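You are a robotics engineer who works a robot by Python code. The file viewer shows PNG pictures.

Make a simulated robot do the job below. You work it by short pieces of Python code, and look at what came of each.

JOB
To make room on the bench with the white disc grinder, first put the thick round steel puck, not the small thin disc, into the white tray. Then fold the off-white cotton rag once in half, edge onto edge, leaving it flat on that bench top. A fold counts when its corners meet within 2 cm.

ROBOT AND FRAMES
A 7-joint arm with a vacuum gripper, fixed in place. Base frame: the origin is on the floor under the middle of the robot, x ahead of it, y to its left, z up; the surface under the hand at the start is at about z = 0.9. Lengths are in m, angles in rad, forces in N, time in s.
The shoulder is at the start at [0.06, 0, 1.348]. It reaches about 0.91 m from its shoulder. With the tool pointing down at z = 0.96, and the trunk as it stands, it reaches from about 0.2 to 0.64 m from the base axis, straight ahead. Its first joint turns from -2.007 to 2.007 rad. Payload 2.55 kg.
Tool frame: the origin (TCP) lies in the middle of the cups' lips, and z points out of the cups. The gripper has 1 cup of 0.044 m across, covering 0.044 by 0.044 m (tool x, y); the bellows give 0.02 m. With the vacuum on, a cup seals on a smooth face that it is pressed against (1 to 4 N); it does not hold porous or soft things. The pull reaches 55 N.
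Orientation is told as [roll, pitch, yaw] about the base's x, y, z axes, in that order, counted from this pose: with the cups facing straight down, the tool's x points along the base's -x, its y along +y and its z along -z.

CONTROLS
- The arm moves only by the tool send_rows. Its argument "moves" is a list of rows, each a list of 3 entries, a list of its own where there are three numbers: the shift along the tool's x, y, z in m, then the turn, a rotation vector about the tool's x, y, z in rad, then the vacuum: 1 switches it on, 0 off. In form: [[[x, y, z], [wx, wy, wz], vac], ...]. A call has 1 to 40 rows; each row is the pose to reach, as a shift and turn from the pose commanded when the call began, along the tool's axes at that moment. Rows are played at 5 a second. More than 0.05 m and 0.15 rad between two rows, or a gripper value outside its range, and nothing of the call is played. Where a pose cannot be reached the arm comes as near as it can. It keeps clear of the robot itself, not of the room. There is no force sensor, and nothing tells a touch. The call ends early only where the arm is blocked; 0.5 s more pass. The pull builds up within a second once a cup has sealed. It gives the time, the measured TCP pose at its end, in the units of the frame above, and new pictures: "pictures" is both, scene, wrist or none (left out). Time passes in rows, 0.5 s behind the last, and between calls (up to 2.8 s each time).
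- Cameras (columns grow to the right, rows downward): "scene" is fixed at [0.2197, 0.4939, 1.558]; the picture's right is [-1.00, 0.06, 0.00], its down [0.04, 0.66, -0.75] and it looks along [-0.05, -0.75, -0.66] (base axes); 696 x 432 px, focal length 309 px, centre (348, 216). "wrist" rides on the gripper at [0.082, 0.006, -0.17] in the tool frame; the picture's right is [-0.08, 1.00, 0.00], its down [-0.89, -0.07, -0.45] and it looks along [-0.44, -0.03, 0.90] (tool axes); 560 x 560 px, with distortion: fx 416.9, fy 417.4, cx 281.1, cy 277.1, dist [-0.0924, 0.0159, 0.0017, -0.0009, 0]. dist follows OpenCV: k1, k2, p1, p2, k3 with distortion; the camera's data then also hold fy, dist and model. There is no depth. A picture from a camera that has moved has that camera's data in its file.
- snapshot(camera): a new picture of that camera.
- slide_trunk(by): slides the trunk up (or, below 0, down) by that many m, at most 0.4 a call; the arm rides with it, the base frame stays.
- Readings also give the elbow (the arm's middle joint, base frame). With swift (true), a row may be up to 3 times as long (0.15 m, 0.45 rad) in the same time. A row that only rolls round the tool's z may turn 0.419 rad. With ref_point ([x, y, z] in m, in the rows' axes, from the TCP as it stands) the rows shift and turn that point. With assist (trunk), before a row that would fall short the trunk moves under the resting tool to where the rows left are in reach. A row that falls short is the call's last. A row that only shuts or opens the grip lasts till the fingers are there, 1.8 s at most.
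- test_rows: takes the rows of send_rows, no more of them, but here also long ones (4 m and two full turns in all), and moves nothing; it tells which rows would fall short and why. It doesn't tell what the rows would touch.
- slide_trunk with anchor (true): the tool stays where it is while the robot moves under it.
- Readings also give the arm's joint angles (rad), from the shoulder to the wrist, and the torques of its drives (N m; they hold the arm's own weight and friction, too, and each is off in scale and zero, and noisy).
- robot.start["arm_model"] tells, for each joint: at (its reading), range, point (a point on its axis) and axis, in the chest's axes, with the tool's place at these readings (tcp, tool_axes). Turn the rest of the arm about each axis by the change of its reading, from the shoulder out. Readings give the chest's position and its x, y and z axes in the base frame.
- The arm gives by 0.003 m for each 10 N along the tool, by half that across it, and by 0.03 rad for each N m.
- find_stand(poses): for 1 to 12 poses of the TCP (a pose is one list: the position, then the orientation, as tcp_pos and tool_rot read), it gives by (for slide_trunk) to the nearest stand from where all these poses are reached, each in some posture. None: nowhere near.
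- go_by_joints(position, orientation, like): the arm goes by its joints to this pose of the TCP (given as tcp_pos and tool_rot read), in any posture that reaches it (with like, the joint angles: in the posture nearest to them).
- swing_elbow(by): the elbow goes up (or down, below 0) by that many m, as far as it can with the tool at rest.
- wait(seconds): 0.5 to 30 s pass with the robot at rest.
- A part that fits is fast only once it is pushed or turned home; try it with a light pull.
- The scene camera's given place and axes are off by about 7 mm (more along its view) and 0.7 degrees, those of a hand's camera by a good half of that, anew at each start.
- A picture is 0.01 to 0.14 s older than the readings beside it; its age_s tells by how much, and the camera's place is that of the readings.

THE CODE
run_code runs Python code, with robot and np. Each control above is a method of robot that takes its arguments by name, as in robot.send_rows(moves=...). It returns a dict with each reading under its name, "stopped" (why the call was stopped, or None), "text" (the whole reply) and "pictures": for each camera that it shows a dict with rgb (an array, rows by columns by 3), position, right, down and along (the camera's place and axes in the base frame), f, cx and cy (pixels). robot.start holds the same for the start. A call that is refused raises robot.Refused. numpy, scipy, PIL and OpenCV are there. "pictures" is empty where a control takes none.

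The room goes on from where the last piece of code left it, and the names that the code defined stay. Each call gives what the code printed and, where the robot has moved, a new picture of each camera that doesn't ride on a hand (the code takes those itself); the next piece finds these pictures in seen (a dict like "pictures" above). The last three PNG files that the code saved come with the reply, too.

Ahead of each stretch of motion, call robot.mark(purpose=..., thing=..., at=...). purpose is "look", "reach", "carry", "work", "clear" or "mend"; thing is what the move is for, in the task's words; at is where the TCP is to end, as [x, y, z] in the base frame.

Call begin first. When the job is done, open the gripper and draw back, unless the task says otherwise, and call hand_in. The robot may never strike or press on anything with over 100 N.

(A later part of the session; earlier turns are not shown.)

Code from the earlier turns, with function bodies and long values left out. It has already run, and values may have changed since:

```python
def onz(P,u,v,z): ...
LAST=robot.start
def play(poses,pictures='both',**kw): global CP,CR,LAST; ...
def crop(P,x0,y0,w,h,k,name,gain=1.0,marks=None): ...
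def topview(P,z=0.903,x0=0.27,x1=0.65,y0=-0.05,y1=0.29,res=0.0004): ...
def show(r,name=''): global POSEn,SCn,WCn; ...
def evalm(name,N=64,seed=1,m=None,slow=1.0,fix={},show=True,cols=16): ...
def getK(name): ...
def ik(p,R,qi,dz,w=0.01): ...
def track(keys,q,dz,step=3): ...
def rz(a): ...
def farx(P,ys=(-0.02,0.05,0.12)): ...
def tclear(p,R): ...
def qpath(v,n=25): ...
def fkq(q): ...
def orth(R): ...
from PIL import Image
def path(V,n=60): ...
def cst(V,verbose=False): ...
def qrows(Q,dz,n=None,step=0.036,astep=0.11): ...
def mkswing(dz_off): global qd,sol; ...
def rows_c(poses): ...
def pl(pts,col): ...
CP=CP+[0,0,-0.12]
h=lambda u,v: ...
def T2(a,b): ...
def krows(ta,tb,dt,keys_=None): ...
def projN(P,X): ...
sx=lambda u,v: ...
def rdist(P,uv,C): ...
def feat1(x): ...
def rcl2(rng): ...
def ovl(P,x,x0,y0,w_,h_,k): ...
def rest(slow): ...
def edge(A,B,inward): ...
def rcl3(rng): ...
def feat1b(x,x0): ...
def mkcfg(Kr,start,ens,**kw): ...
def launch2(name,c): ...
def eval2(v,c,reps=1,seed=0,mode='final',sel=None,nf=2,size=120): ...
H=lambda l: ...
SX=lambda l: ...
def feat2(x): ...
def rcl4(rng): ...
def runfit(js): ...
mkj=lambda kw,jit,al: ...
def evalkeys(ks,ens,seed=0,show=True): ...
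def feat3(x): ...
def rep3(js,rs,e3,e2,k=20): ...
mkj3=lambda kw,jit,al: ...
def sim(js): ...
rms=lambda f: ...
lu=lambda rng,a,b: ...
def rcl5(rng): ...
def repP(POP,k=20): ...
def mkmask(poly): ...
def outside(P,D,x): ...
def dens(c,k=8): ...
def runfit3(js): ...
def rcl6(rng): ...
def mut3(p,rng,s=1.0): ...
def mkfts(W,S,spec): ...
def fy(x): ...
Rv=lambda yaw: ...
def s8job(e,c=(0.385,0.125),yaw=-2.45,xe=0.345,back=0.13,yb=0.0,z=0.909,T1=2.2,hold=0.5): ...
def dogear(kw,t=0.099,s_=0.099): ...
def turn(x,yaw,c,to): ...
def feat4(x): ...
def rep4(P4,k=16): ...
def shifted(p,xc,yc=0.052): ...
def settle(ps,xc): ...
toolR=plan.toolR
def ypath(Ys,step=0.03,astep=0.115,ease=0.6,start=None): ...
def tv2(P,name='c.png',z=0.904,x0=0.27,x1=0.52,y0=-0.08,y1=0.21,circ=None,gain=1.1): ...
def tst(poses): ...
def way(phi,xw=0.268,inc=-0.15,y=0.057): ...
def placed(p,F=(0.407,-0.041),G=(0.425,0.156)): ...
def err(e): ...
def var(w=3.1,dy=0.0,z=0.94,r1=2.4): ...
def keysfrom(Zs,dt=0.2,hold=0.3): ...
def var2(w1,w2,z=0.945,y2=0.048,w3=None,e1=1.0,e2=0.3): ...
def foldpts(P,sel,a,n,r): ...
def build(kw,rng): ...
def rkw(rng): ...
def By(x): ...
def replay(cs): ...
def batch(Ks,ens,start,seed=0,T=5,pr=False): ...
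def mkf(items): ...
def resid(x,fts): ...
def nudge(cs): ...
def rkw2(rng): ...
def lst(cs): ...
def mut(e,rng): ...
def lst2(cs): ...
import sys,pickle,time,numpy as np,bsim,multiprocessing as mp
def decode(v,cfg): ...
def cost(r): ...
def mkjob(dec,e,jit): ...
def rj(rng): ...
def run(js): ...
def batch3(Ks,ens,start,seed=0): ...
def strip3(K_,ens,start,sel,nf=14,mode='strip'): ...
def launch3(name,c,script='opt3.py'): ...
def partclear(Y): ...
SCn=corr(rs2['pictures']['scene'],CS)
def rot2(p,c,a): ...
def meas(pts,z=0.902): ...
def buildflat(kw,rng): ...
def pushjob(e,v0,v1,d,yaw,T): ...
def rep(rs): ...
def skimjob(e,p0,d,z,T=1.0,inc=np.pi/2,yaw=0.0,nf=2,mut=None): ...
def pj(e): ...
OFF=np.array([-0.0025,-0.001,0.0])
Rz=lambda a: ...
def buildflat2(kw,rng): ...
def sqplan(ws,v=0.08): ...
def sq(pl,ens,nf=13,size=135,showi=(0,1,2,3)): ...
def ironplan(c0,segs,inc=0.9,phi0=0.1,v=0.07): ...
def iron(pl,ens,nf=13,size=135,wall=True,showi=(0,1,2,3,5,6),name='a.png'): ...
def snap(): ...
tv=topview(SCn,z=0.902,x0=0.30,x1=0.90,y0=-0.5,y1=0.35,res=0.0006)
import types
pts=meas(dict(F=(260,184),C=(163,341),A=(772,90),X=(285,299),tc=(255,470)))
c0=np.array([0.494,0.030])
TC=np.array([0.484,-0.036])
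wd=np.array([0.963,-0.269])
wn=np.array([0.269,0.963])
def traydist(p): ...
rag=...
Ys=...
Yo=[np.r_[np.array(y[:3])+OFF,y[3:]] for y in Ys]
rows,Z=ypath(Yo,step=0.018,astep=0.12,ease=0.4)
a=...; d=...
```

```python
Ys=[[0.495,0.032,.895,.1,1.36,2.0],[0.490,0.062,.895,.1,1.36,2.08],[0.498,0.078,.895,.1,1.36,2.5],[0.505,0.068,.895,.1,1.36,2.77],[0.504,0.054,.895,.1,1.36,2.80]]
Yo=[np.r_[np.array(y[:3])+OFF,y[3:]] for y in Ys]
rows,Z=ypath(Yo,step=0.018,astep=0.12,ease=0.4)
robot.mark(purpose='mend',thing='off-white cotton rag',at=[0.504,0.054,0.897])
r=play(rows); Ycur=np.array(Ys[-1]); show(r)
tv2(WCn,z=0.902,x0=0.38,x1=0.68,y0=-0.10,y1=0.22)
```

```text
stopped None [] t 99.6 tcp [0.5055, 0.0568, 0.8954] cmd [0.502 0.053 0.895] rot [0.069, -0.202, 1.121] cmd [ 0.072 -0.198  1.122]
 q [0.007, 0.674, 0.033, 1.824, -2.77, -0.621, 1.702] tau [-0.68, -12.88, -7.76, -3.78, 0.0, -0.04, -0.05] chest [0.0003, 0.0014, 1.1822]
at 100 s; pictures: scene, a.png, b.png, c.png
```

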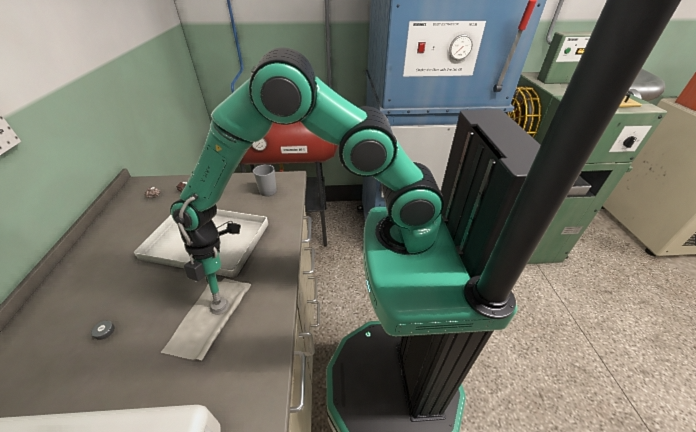

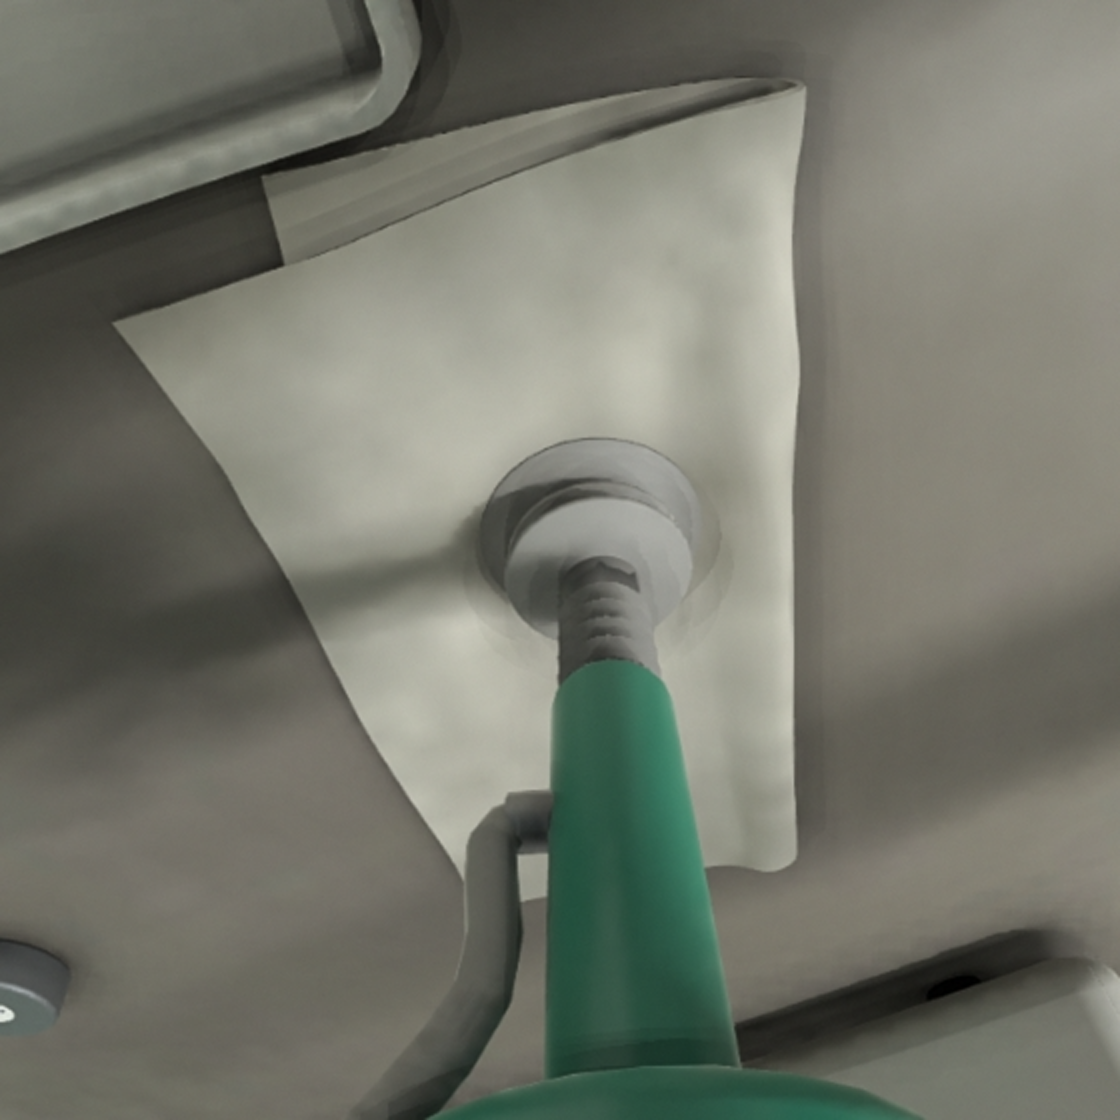

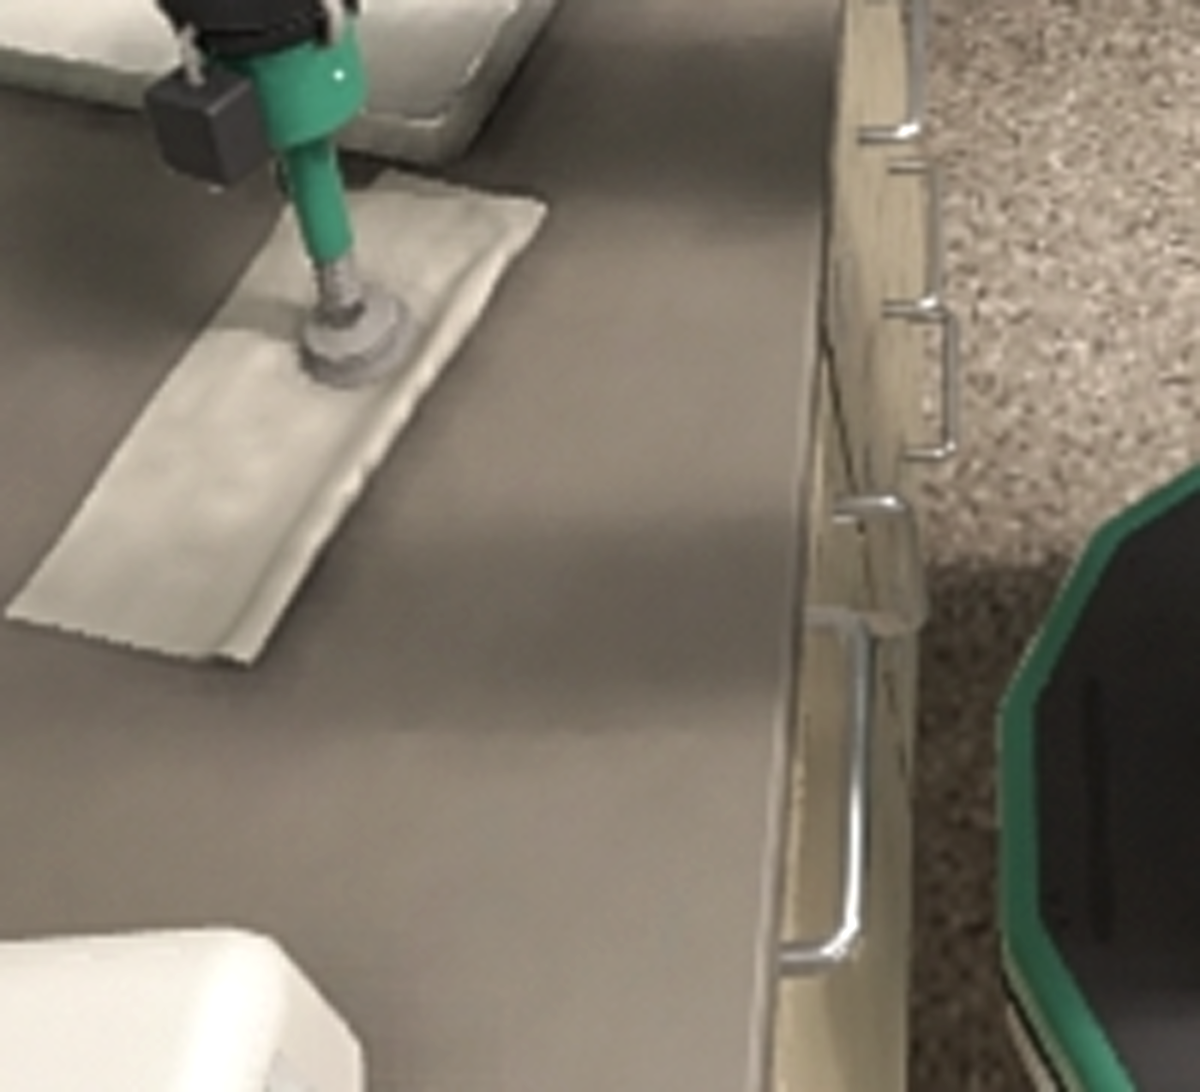

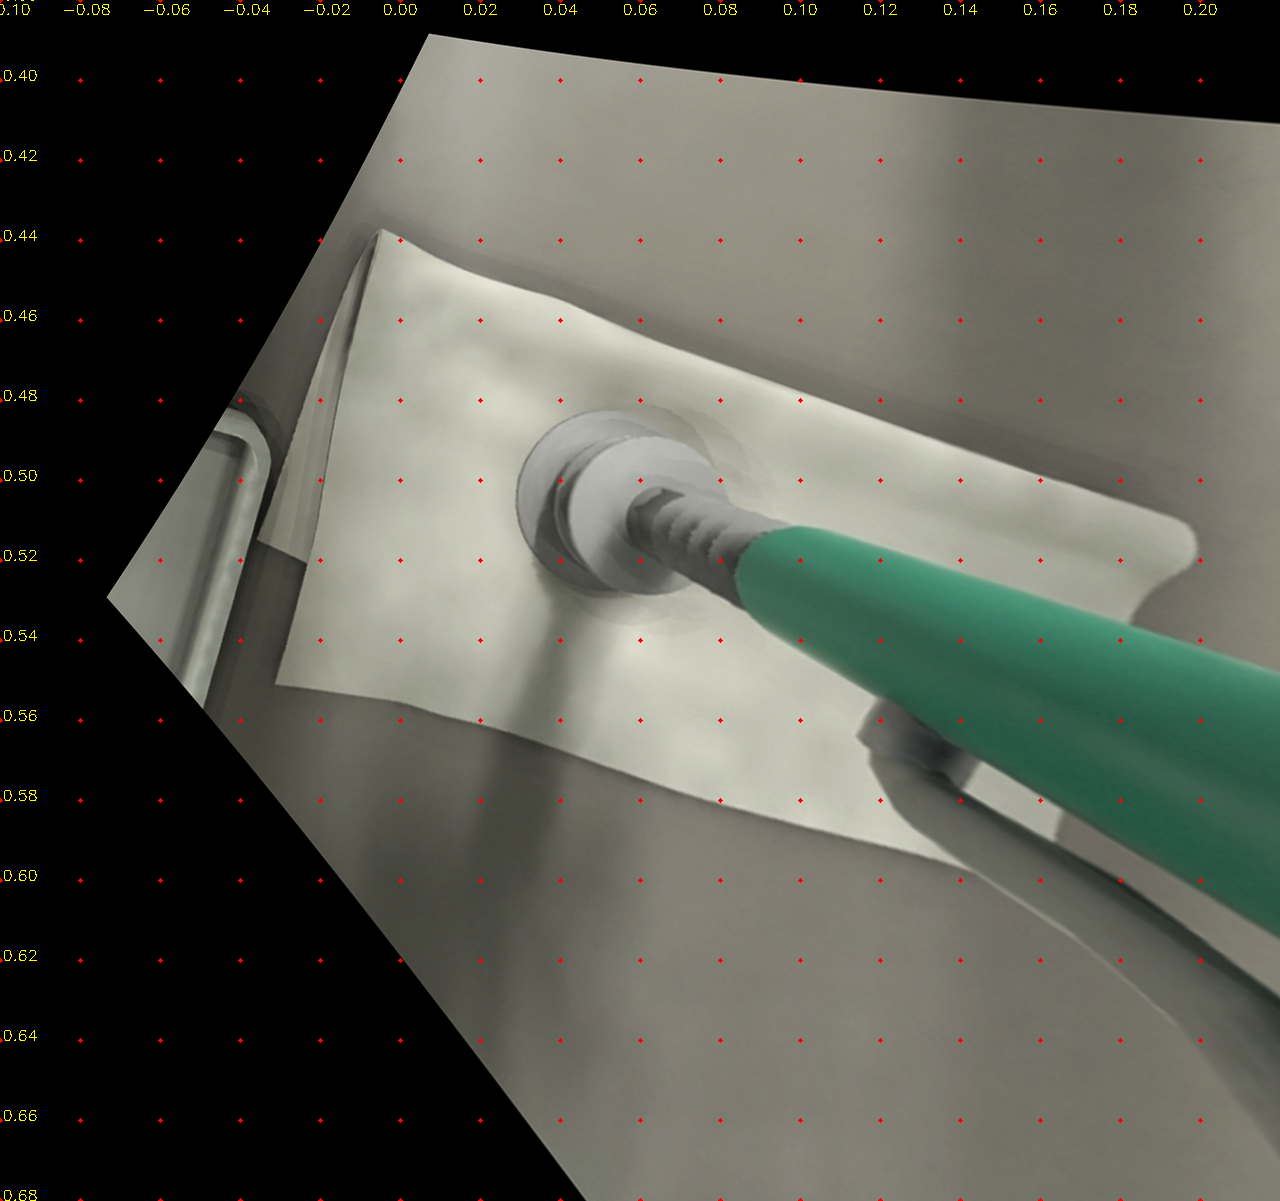

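```python
pts=meas(dict(F=(262,177),C=(113,322),A=(803,88),X=(284,265),e1=(205,440),e2=(225,470),e3=(290,580)))
for uv in [(340,153),(400,163),(440,168),(130,112),(20,88)]:
    p=onz(SCn,*sx(*uv),0.901)[:2]; print(uv,p.round(4),round((p-TC)@wn,4))
for n,uv in dict(F=(385,170),A=(547,206),P=(250,663),T=(6,612)).items(): print(n,onz(SCn,*sx(*uv),0.902)[:2].round(4))
def mk(Ys,**k):
    return ypath([np.r_[np.array(y[:3])+OFF,y[3:]] for y in Ys],**k)
Ys=[Ycur,[0.5025,0.048,.895,.1,1.36,2.80],[0.5025,0.047,.908,.1,1.36,2.80],[0.525,0.03,.925,.1,1.35,2.65],[0.562,-0.002,.922,.1,1.33,2.3],[0.569,-0.007,.912,.1,1.33,2.2]]
rows,Z=mk(Ys,step=0.022,astep=0.12,ease=0.4)
print(len(rows)); print(tst(rows))
rows2,_=mk([Ys[-1],[0.569,-0.007,.892,.1,1.33,2.2],[0.545,-0.025,.892,.1,1.33,2.05]])
print(tst(rows+rows2))
print(Z.round(3))
```

```text
F [ 0.515 -0.036]
C [ 0.551 -0.031]
A [ 0.438 -0.005]
X [ 0.521 -0.023]
e1 [ 0.554 -0.006]
e2 [0.555 0.   ]
e3 [0.563 0.027]
(340, 153) [ 0.537 -0.047] 0.004
(400, 163) [ 0.509 -0.04 ] 0.0034
(440, 168) [ 0.491 -0.036] 0.0021
(130, 112) [ 0.638 -0.076] 0.0032
(20, 88) [ 0.693 -0.093] 0.0015
F [ 0.515 -0.035]
A [ 0.44  -0.012]
P [0.51  0.181]
T [0.603 0.157]
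8
every row is in reach
every row is in reach
[[ 0.5    0.047  0.898  0.1    1.36   2.8  ]
 [ 0.502  0.044  0.914  0.1    1.359  2.785]
 [ 0.516  0.034  0.923  0.1    1.353  2.696]
 [ 0.531  0.022  0.925  0.1    1.345  2.583]
 [ 0.544  0.011  0.924  0.1    1.337  2.469]
 [ 0.554  0.001  0.923  0.1    1.331  2.363]
 [ 0.562 -0.005  0.92   0.1    1.33   2.271]
 [ 0.567 -0.008  0.912  0.1    1.33   2.2  ]]
at 100 s; pictures: scene
```

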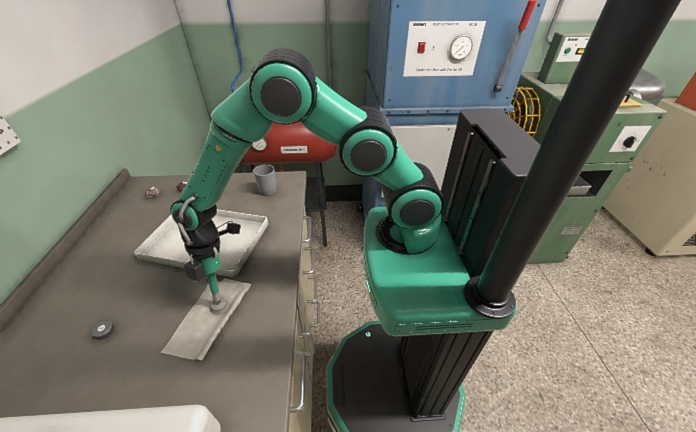

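```python
Y1=[0.5025,0.048,.895,.1,1.36,2.80]
def yrow(y): y=np.array(y,float); return (y[:3]+OFF,toolR(*y[3:]),0)
Ys=[Y1,[0.5025,0.046,.910,.1,1.36,2.80],[0.525,0.03,.925,.1,1.35,2.65],[0.562,-0.002,.922,.1,1.33,2.3],[0.569,-0.007,.912,.1,1.33,2.2]]
rows,Z=mk(Ys,step=0.022,astep=0.12,ease=0.4)
robot.mark(purpose='mend',thing='off-white cotton rag',at=[0.569,-0.007,0.912])
r=play([yrow(Y1)]+rows); Ycur=np.array(Ys[-1]); show(r)
tv2(WCn,z=0.902,x0=0.42,x1=0.68,y0=-0.10,y1=0.20,circ=np.array(r['tcp_pos'][:2]))
```

```text
stopped None [] t 102.3 tcp [0.568, -0.0053, 0.9134] cmd [ 0.567 -0.008  0.912] rot [0.194, -0.136, 0.515] cmd [ 0.196 -0.141  0.515]
 q [0.138, 0.831, -0.044, 1.55, -2.82, -0.838, 2.255] tau [-0.09, -16.79, -9.4, -4.56, 0.31, 0.01, -0.14] chest [0.0025, 0.0017, 1.1828]
at 102 s; pictures: scene, a.png, b.png, c.png
```

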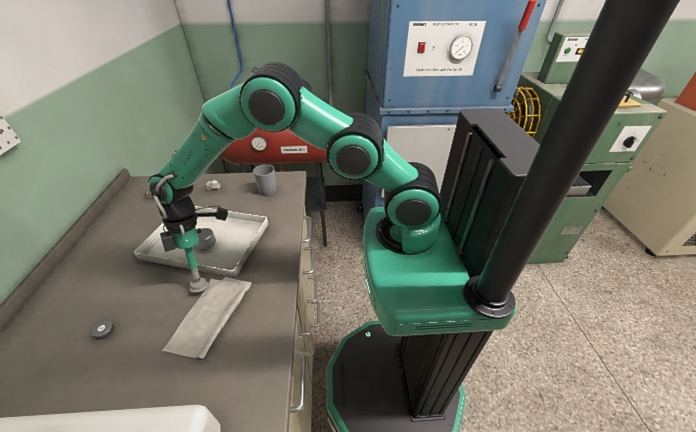

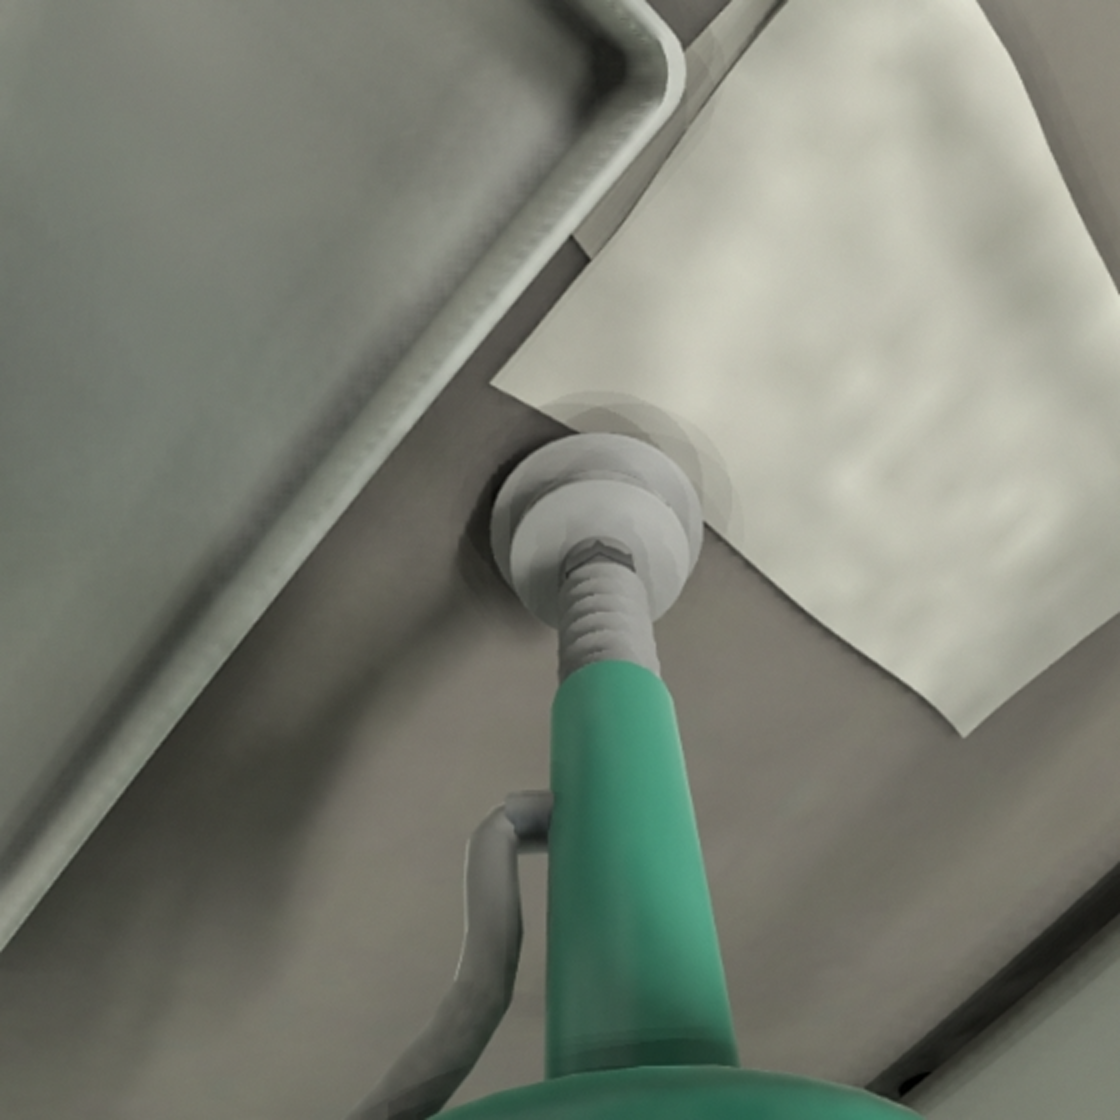

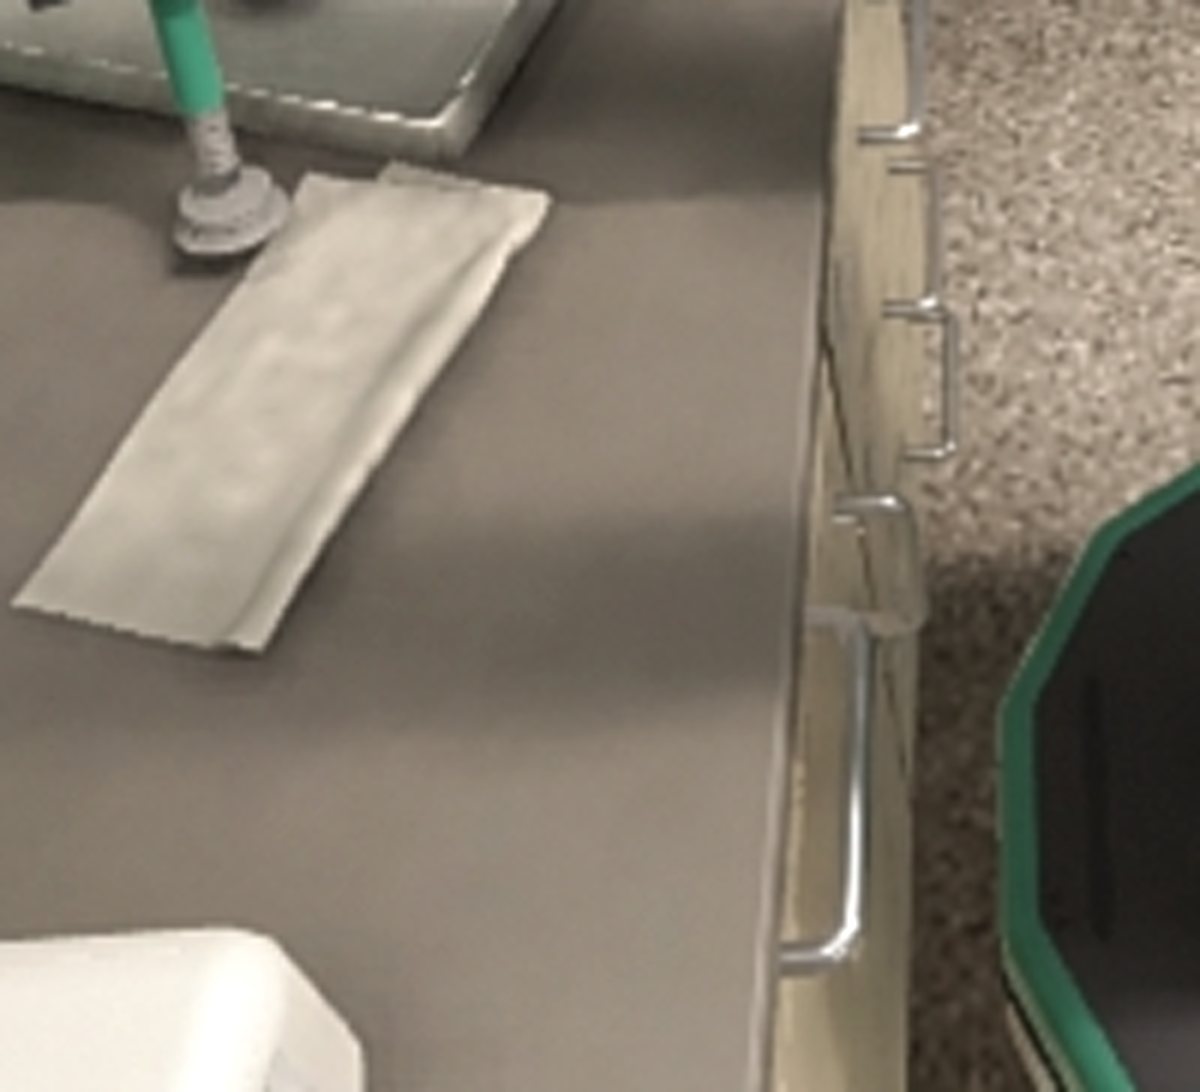

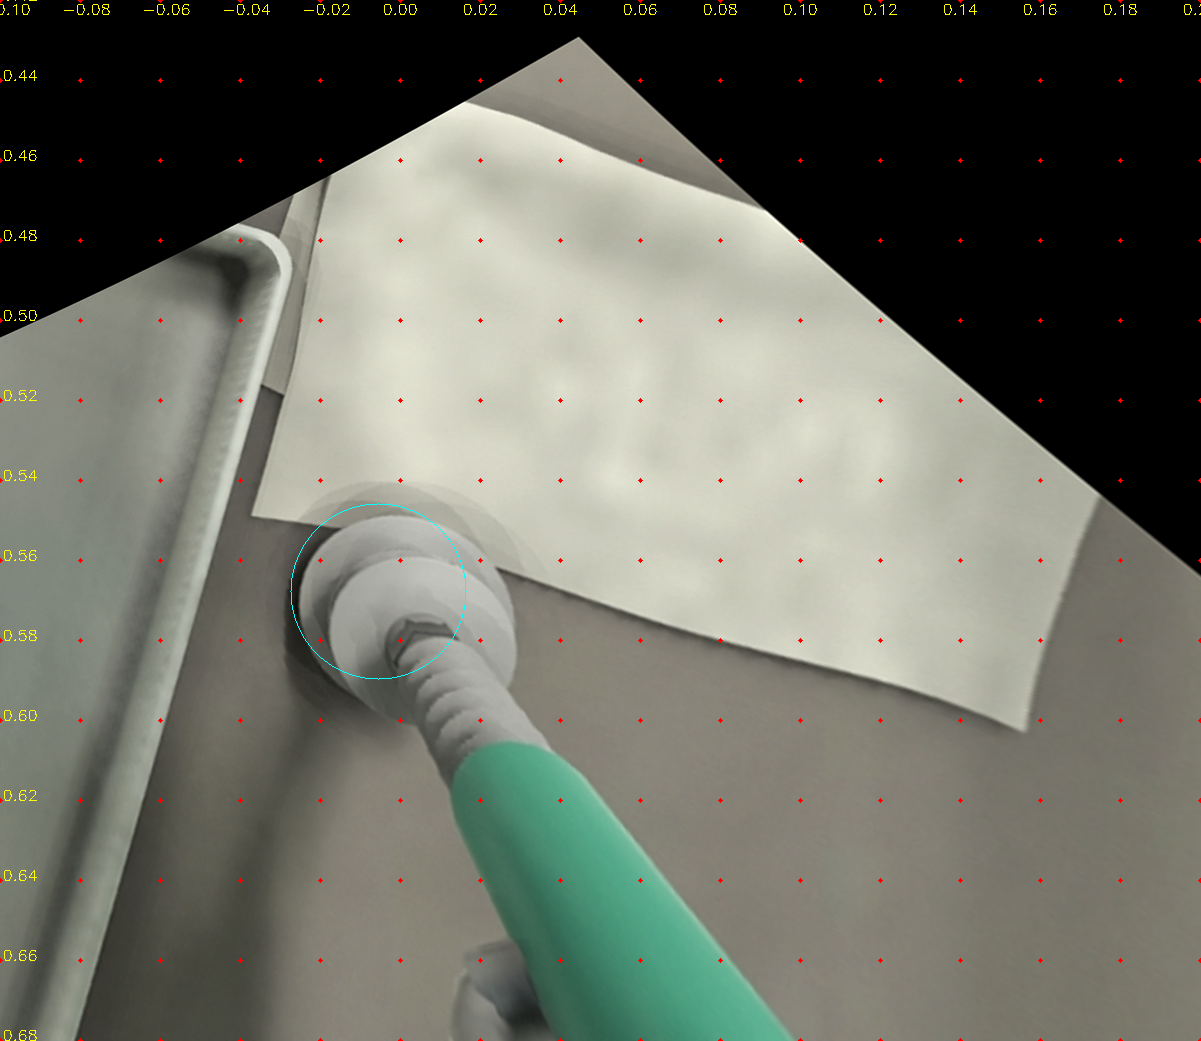

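```python
Ys=[[0.569,-0.007,.902,.1,1.33,2.2],[0.569,-0.007,.895,.1,1.33,2.2],[0.569,-0.007,.892,.1,1.33,2.2],[0.567,-0.010,.892,.1,1.33,2.19],[0.563,-0.013,.892,.1,1.33,2.17],[0.559,-0.015,.892,.1,1.33,2.15]]
robot.mark(purpose='work',thing='off-white cotton rag',at=[0.559,-0.015,0.896])
r=play([yrow(y) for y in Ys]); Ycur=np.array(Ys[-1]); show(r)
tv2(WCn,z=0.902,x0=0.42,x1=0.68,y0=-0.10,y1=0.20)
```

```text
stopped None [] t 104.0 tcp [0.5595, -0.0147, 0.8941] cmd [ 0.557 -0.016  0.892] rot [0.195, -0.134, 0.467] cmd [ 0.203 -0.131  0.466]
 q [0.157, 0.834, -0.016, 1.58, -2.803, -0.778, 2.257] tau [0.61, -14.91, -7.9, -3.68, -0.05, -0.08, -0.07] chest [0.0023, 0.0018, 1.1828]
at 104 s; pictures: scene, a.png, b.png, c.png
```

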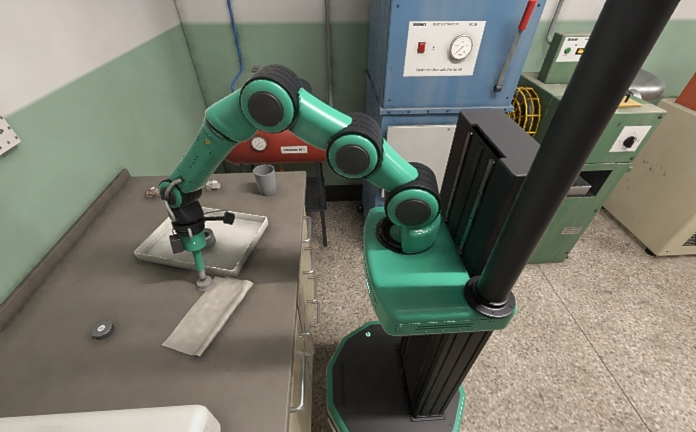

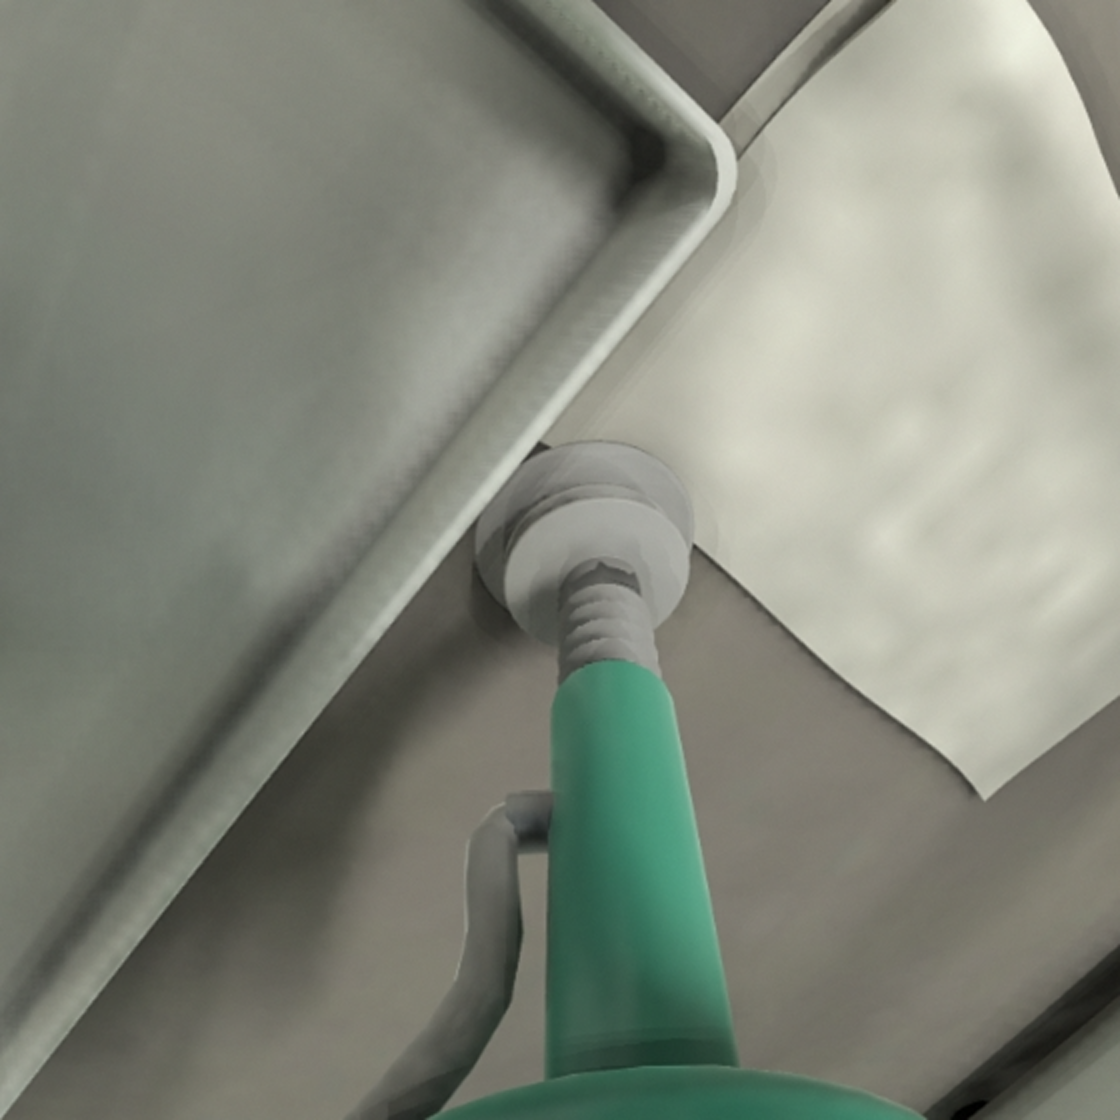

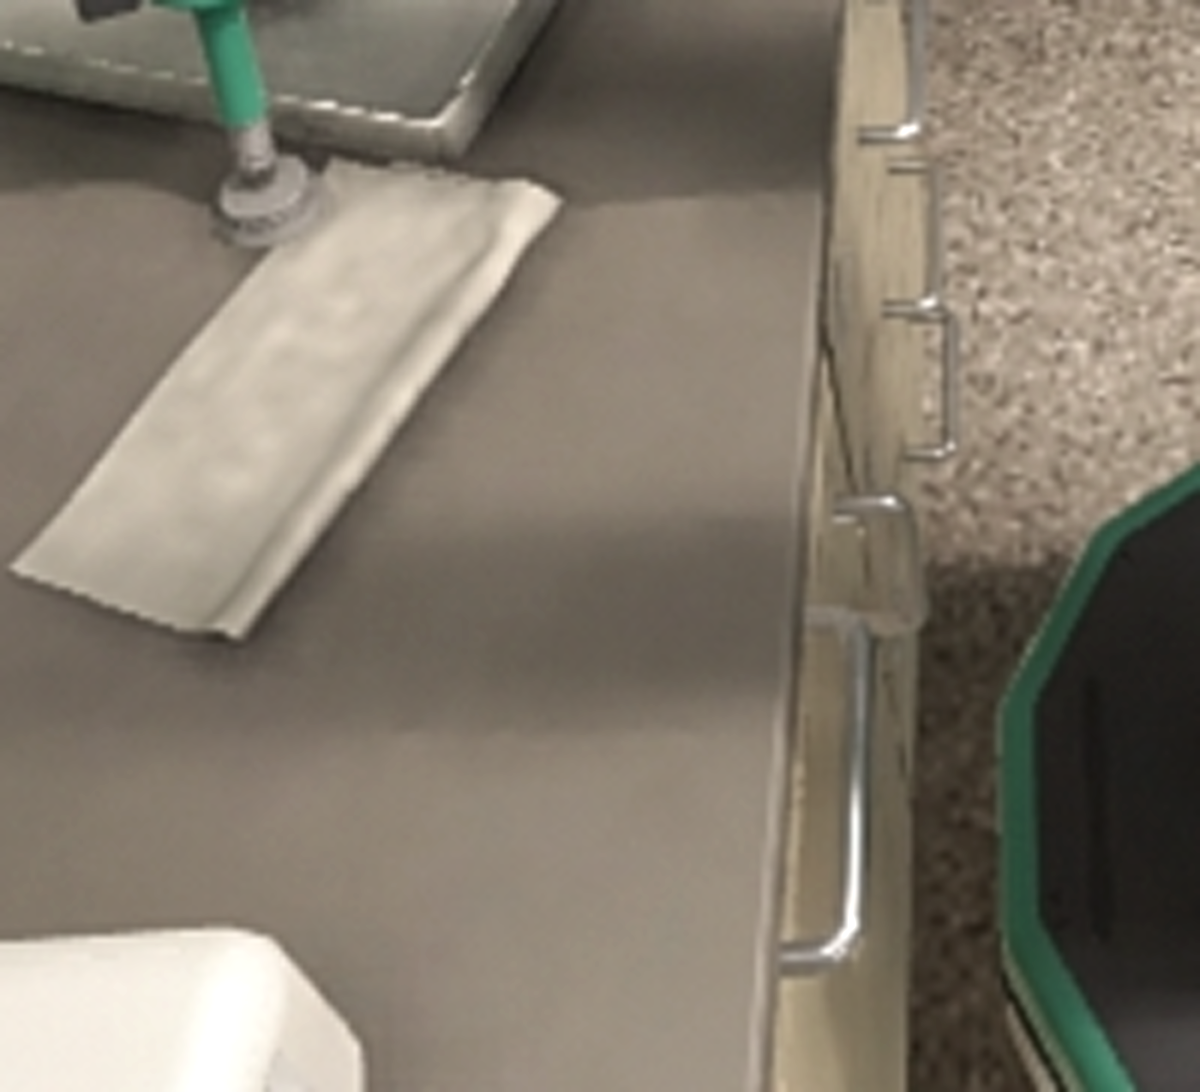

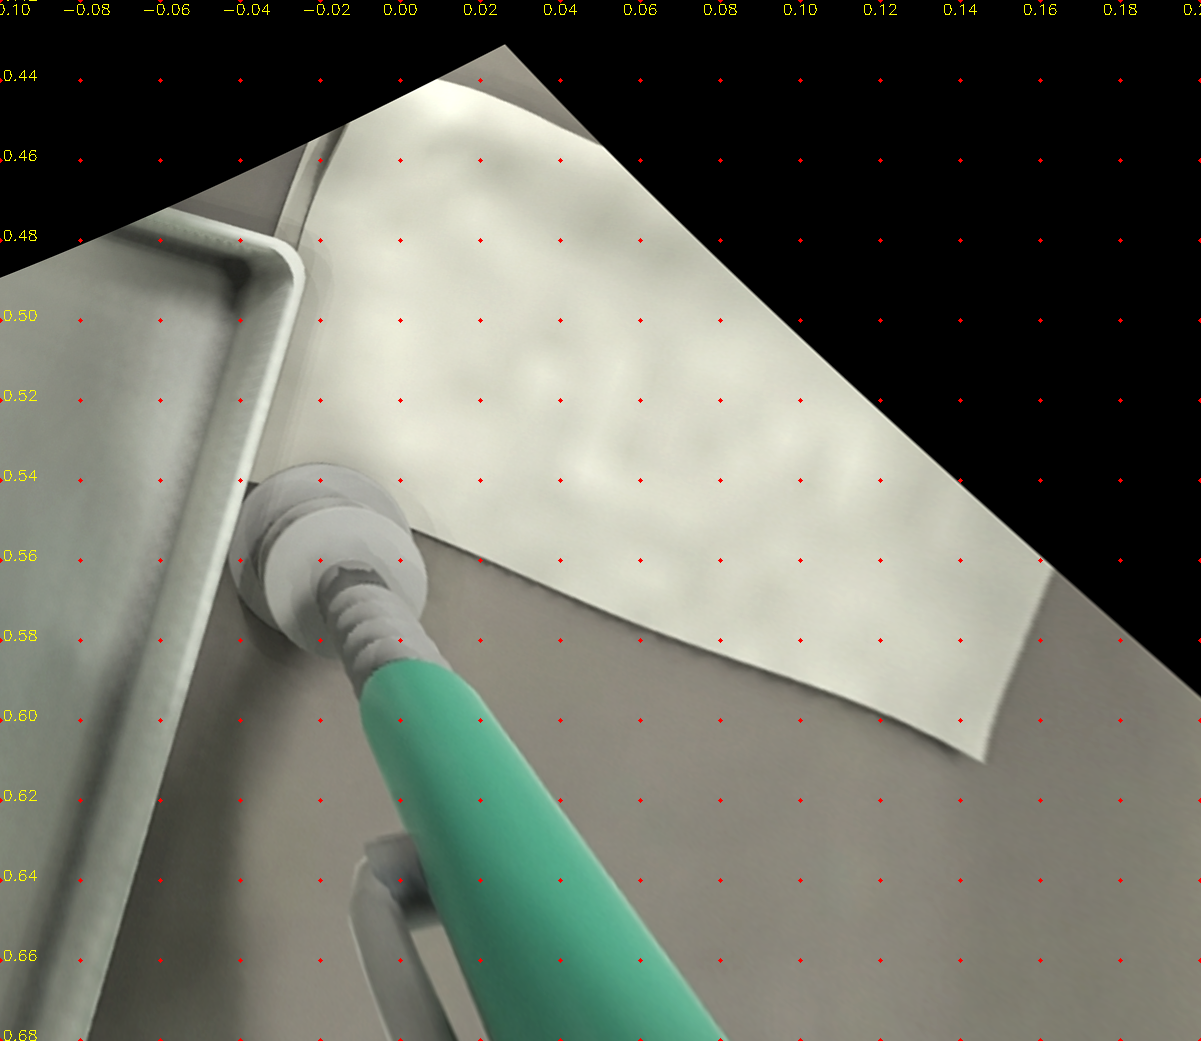

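```python
def multi(n=1):
    return SCn
crop(SCn,195,262,70,40,16,'c.png',1.1)
for n,uv in dict(F=(395,162),C=(330,161),A=(561,200),Atop=(528,181),P=(243,640),T=(9,567)).items(): 
    p=onz(SCn,*sx(*uv),0.902)[:2]; print(n,p.round(4),round((p-TC)@wn,4),round((p-TC)@wd,4))
meas(dict(T=(985,800),e=(693,545),e2=(540,441)))
print((np.array([0.559,-0.0195])-TC)@wn)
```

```text
F [ 0.511 -0.04 ] 0.004 0.0272
C [ 0.54  -0.042] 0.0096 0.0554
A [ 0.435 -0.015] 0.0074 -0.0533
Atop [ 0.451 -0.026] 0.001 -0.0348
P [0.515 0.172] 0.2092 -0.0262
T [0.608 0.14 ] 0.2031 0.0724
T [0.61  0.146]
e [0.552 0.003]
e2 [ 0.54  -0.038]
0.03606450000000001
at 104 s; pictures: c.png
```

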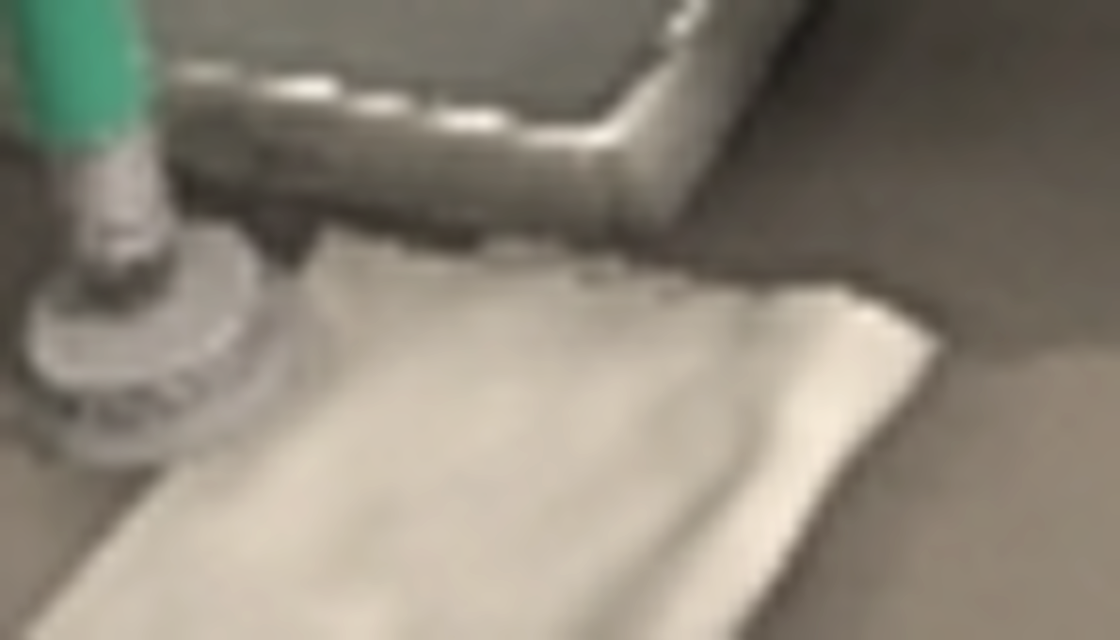

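```python
Ys=[[0.5555,-0.016,.892,.1,1.33,2.135],[0.551,-0.0168,.892,.1,1.33,2.115],[0.547,-0.017,.892,.1,1.33,2.10]]
robot.mark(purpose='work',thing='off-white cotton rag',at=[0.547,-0.017,0.895])
r=play([yrow(y) for y in Ys]); Ycur=np.array(Ys[-1]); show(r)
crop(SCn,195,262,70,40,16,'c.png',1.1)
```

```text
stopped None [] t 105.0 tcp [0.5464, -0.0163, 0.8929] cmd [ 0.545 -0.018  0.892] rot [0.207, -0.121, 0.417] cmd [ 0.209 -0.121  0.417]
 q [0.171, 0.806, -0.002, 1.621, -2.787, -0.763, 2.278] tau [-0.9, -14.92, -8.09, -3.79, 0.1, -0.14, -0.1] chest [0.0022, 0.0016, 1.1828]
at 105 s; pictures: scene, a.png, b.png, c.png
```

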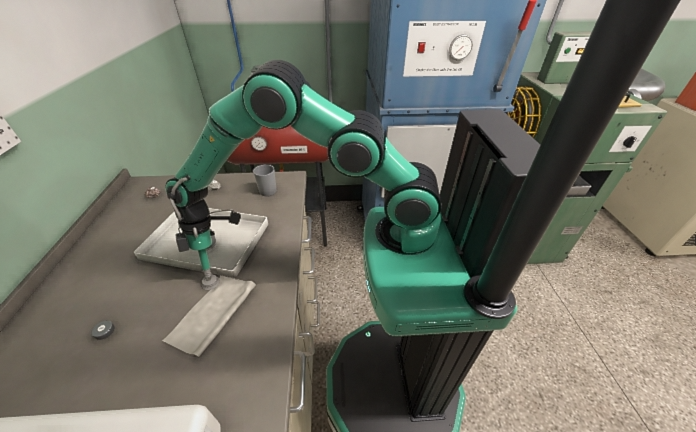

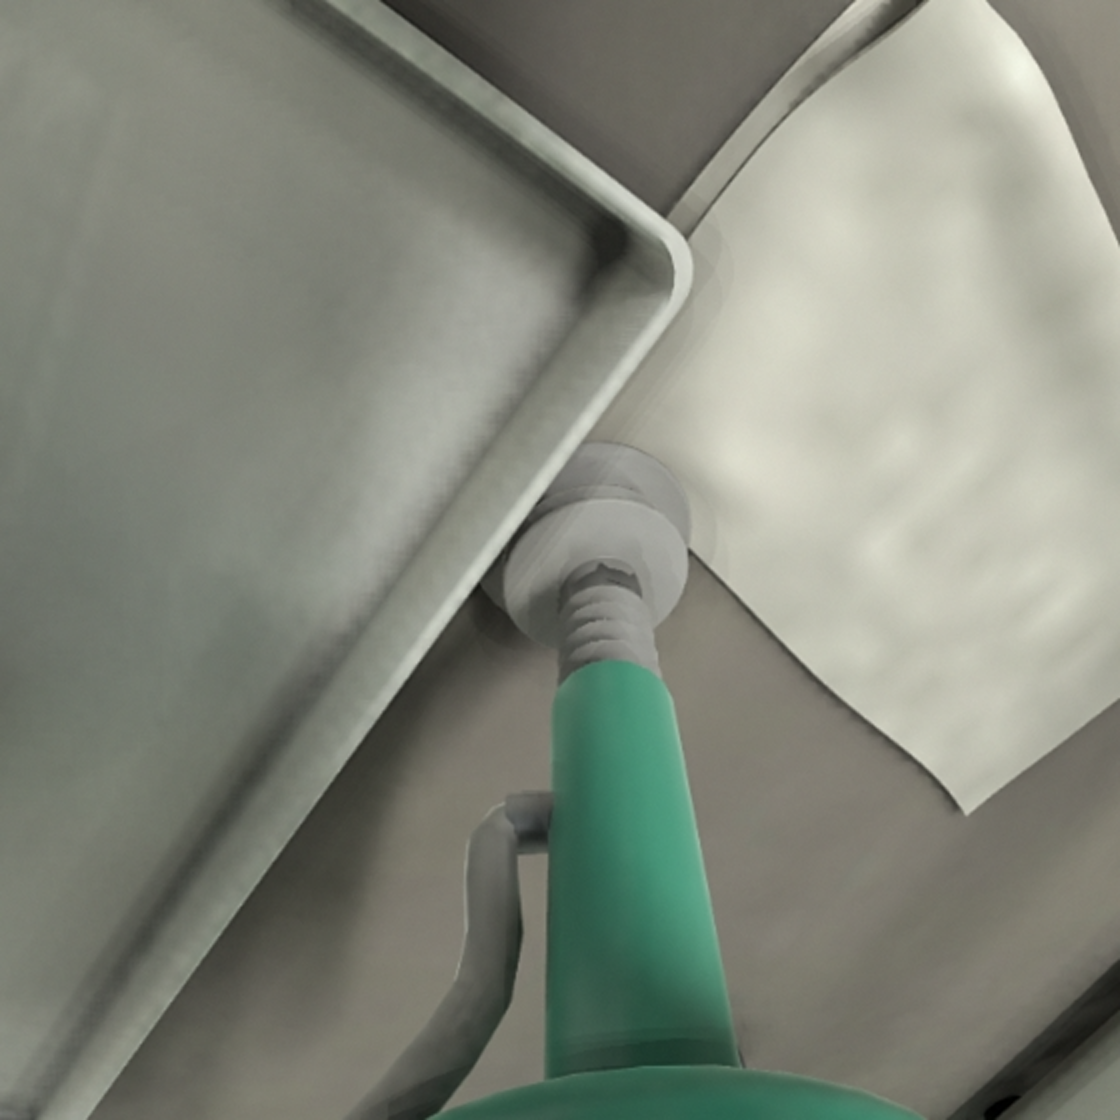

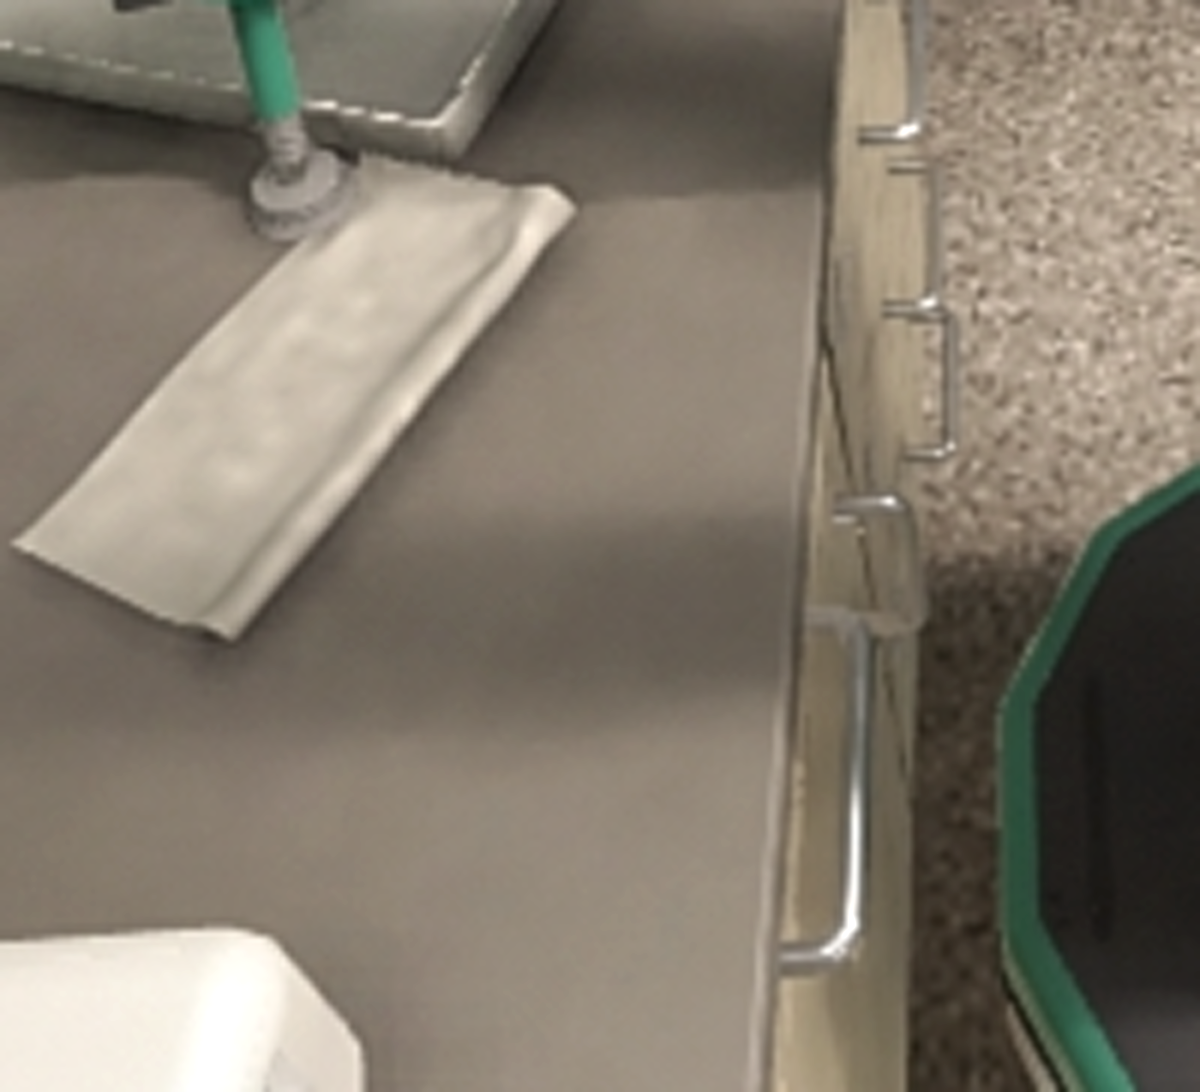

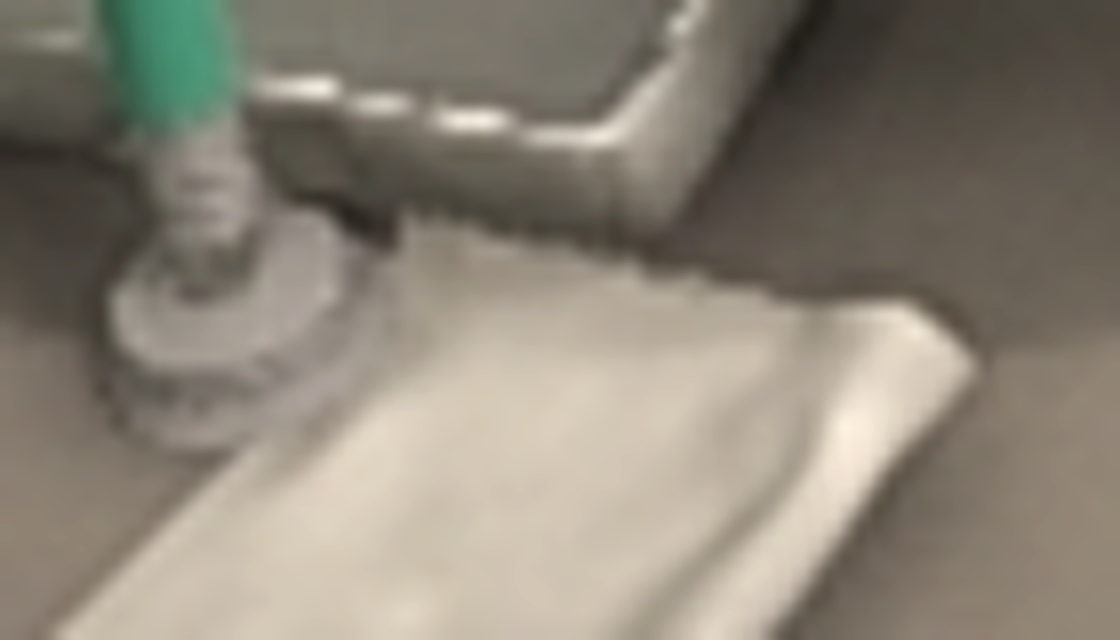

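```python
for n,uv in dict(C=(360,153),A=(577,210),Atop=(551,186),P=(233,641),T=(12,543)).items(): 
    p=onz(SCn,*sx(*uv),0.902)[:2]; print(n,p.round(4),round((p-TC)@wn,4),round((p-TC)@wd,4))
meas(dict(T=(967,815),e=(690,548),b1=(666,215),b2=(760,97),b3=(855,0),t1=(688,236),t2=(800,100),t3=(922,0)))
tv2(WCn,z=0.902,x0=0.40,x1=0.66,y0=-0.08,y1=0.20,gain=1.15)
tv=topview(SCn,z=0.902,x0=0.40,x1=0.66,y0=-0.08,y1=0.20,res=0.00025)
Image.fromarray(np.clip(tv*1.1,0,255).astype(np.uint8)).save('b.png')
```

```text
C [ 0.528 -0.045] 0.0028 0.0448
A [ 0.427 -0.009] 0.0108 -0.0623
Atop [ 0.44  -0.022] 0.0014 -0.0458
P [0.518 0.173] 0.2102 -0.0229
T [0.611 0.131] 0.1948 0.0773
T [0.611 0.137]
e [0.541 0.001]
b1 [ 0.481 -0.032]
b2 [ 0.459 -0.024]
b3 [ 0.441 -0.015]
t1 [ 0.483 -0.027]
t2 [ 0.457 -0.018]
t3 [ 0.436 -0.004]
at 105 s; pictures: c.png, b.png
```

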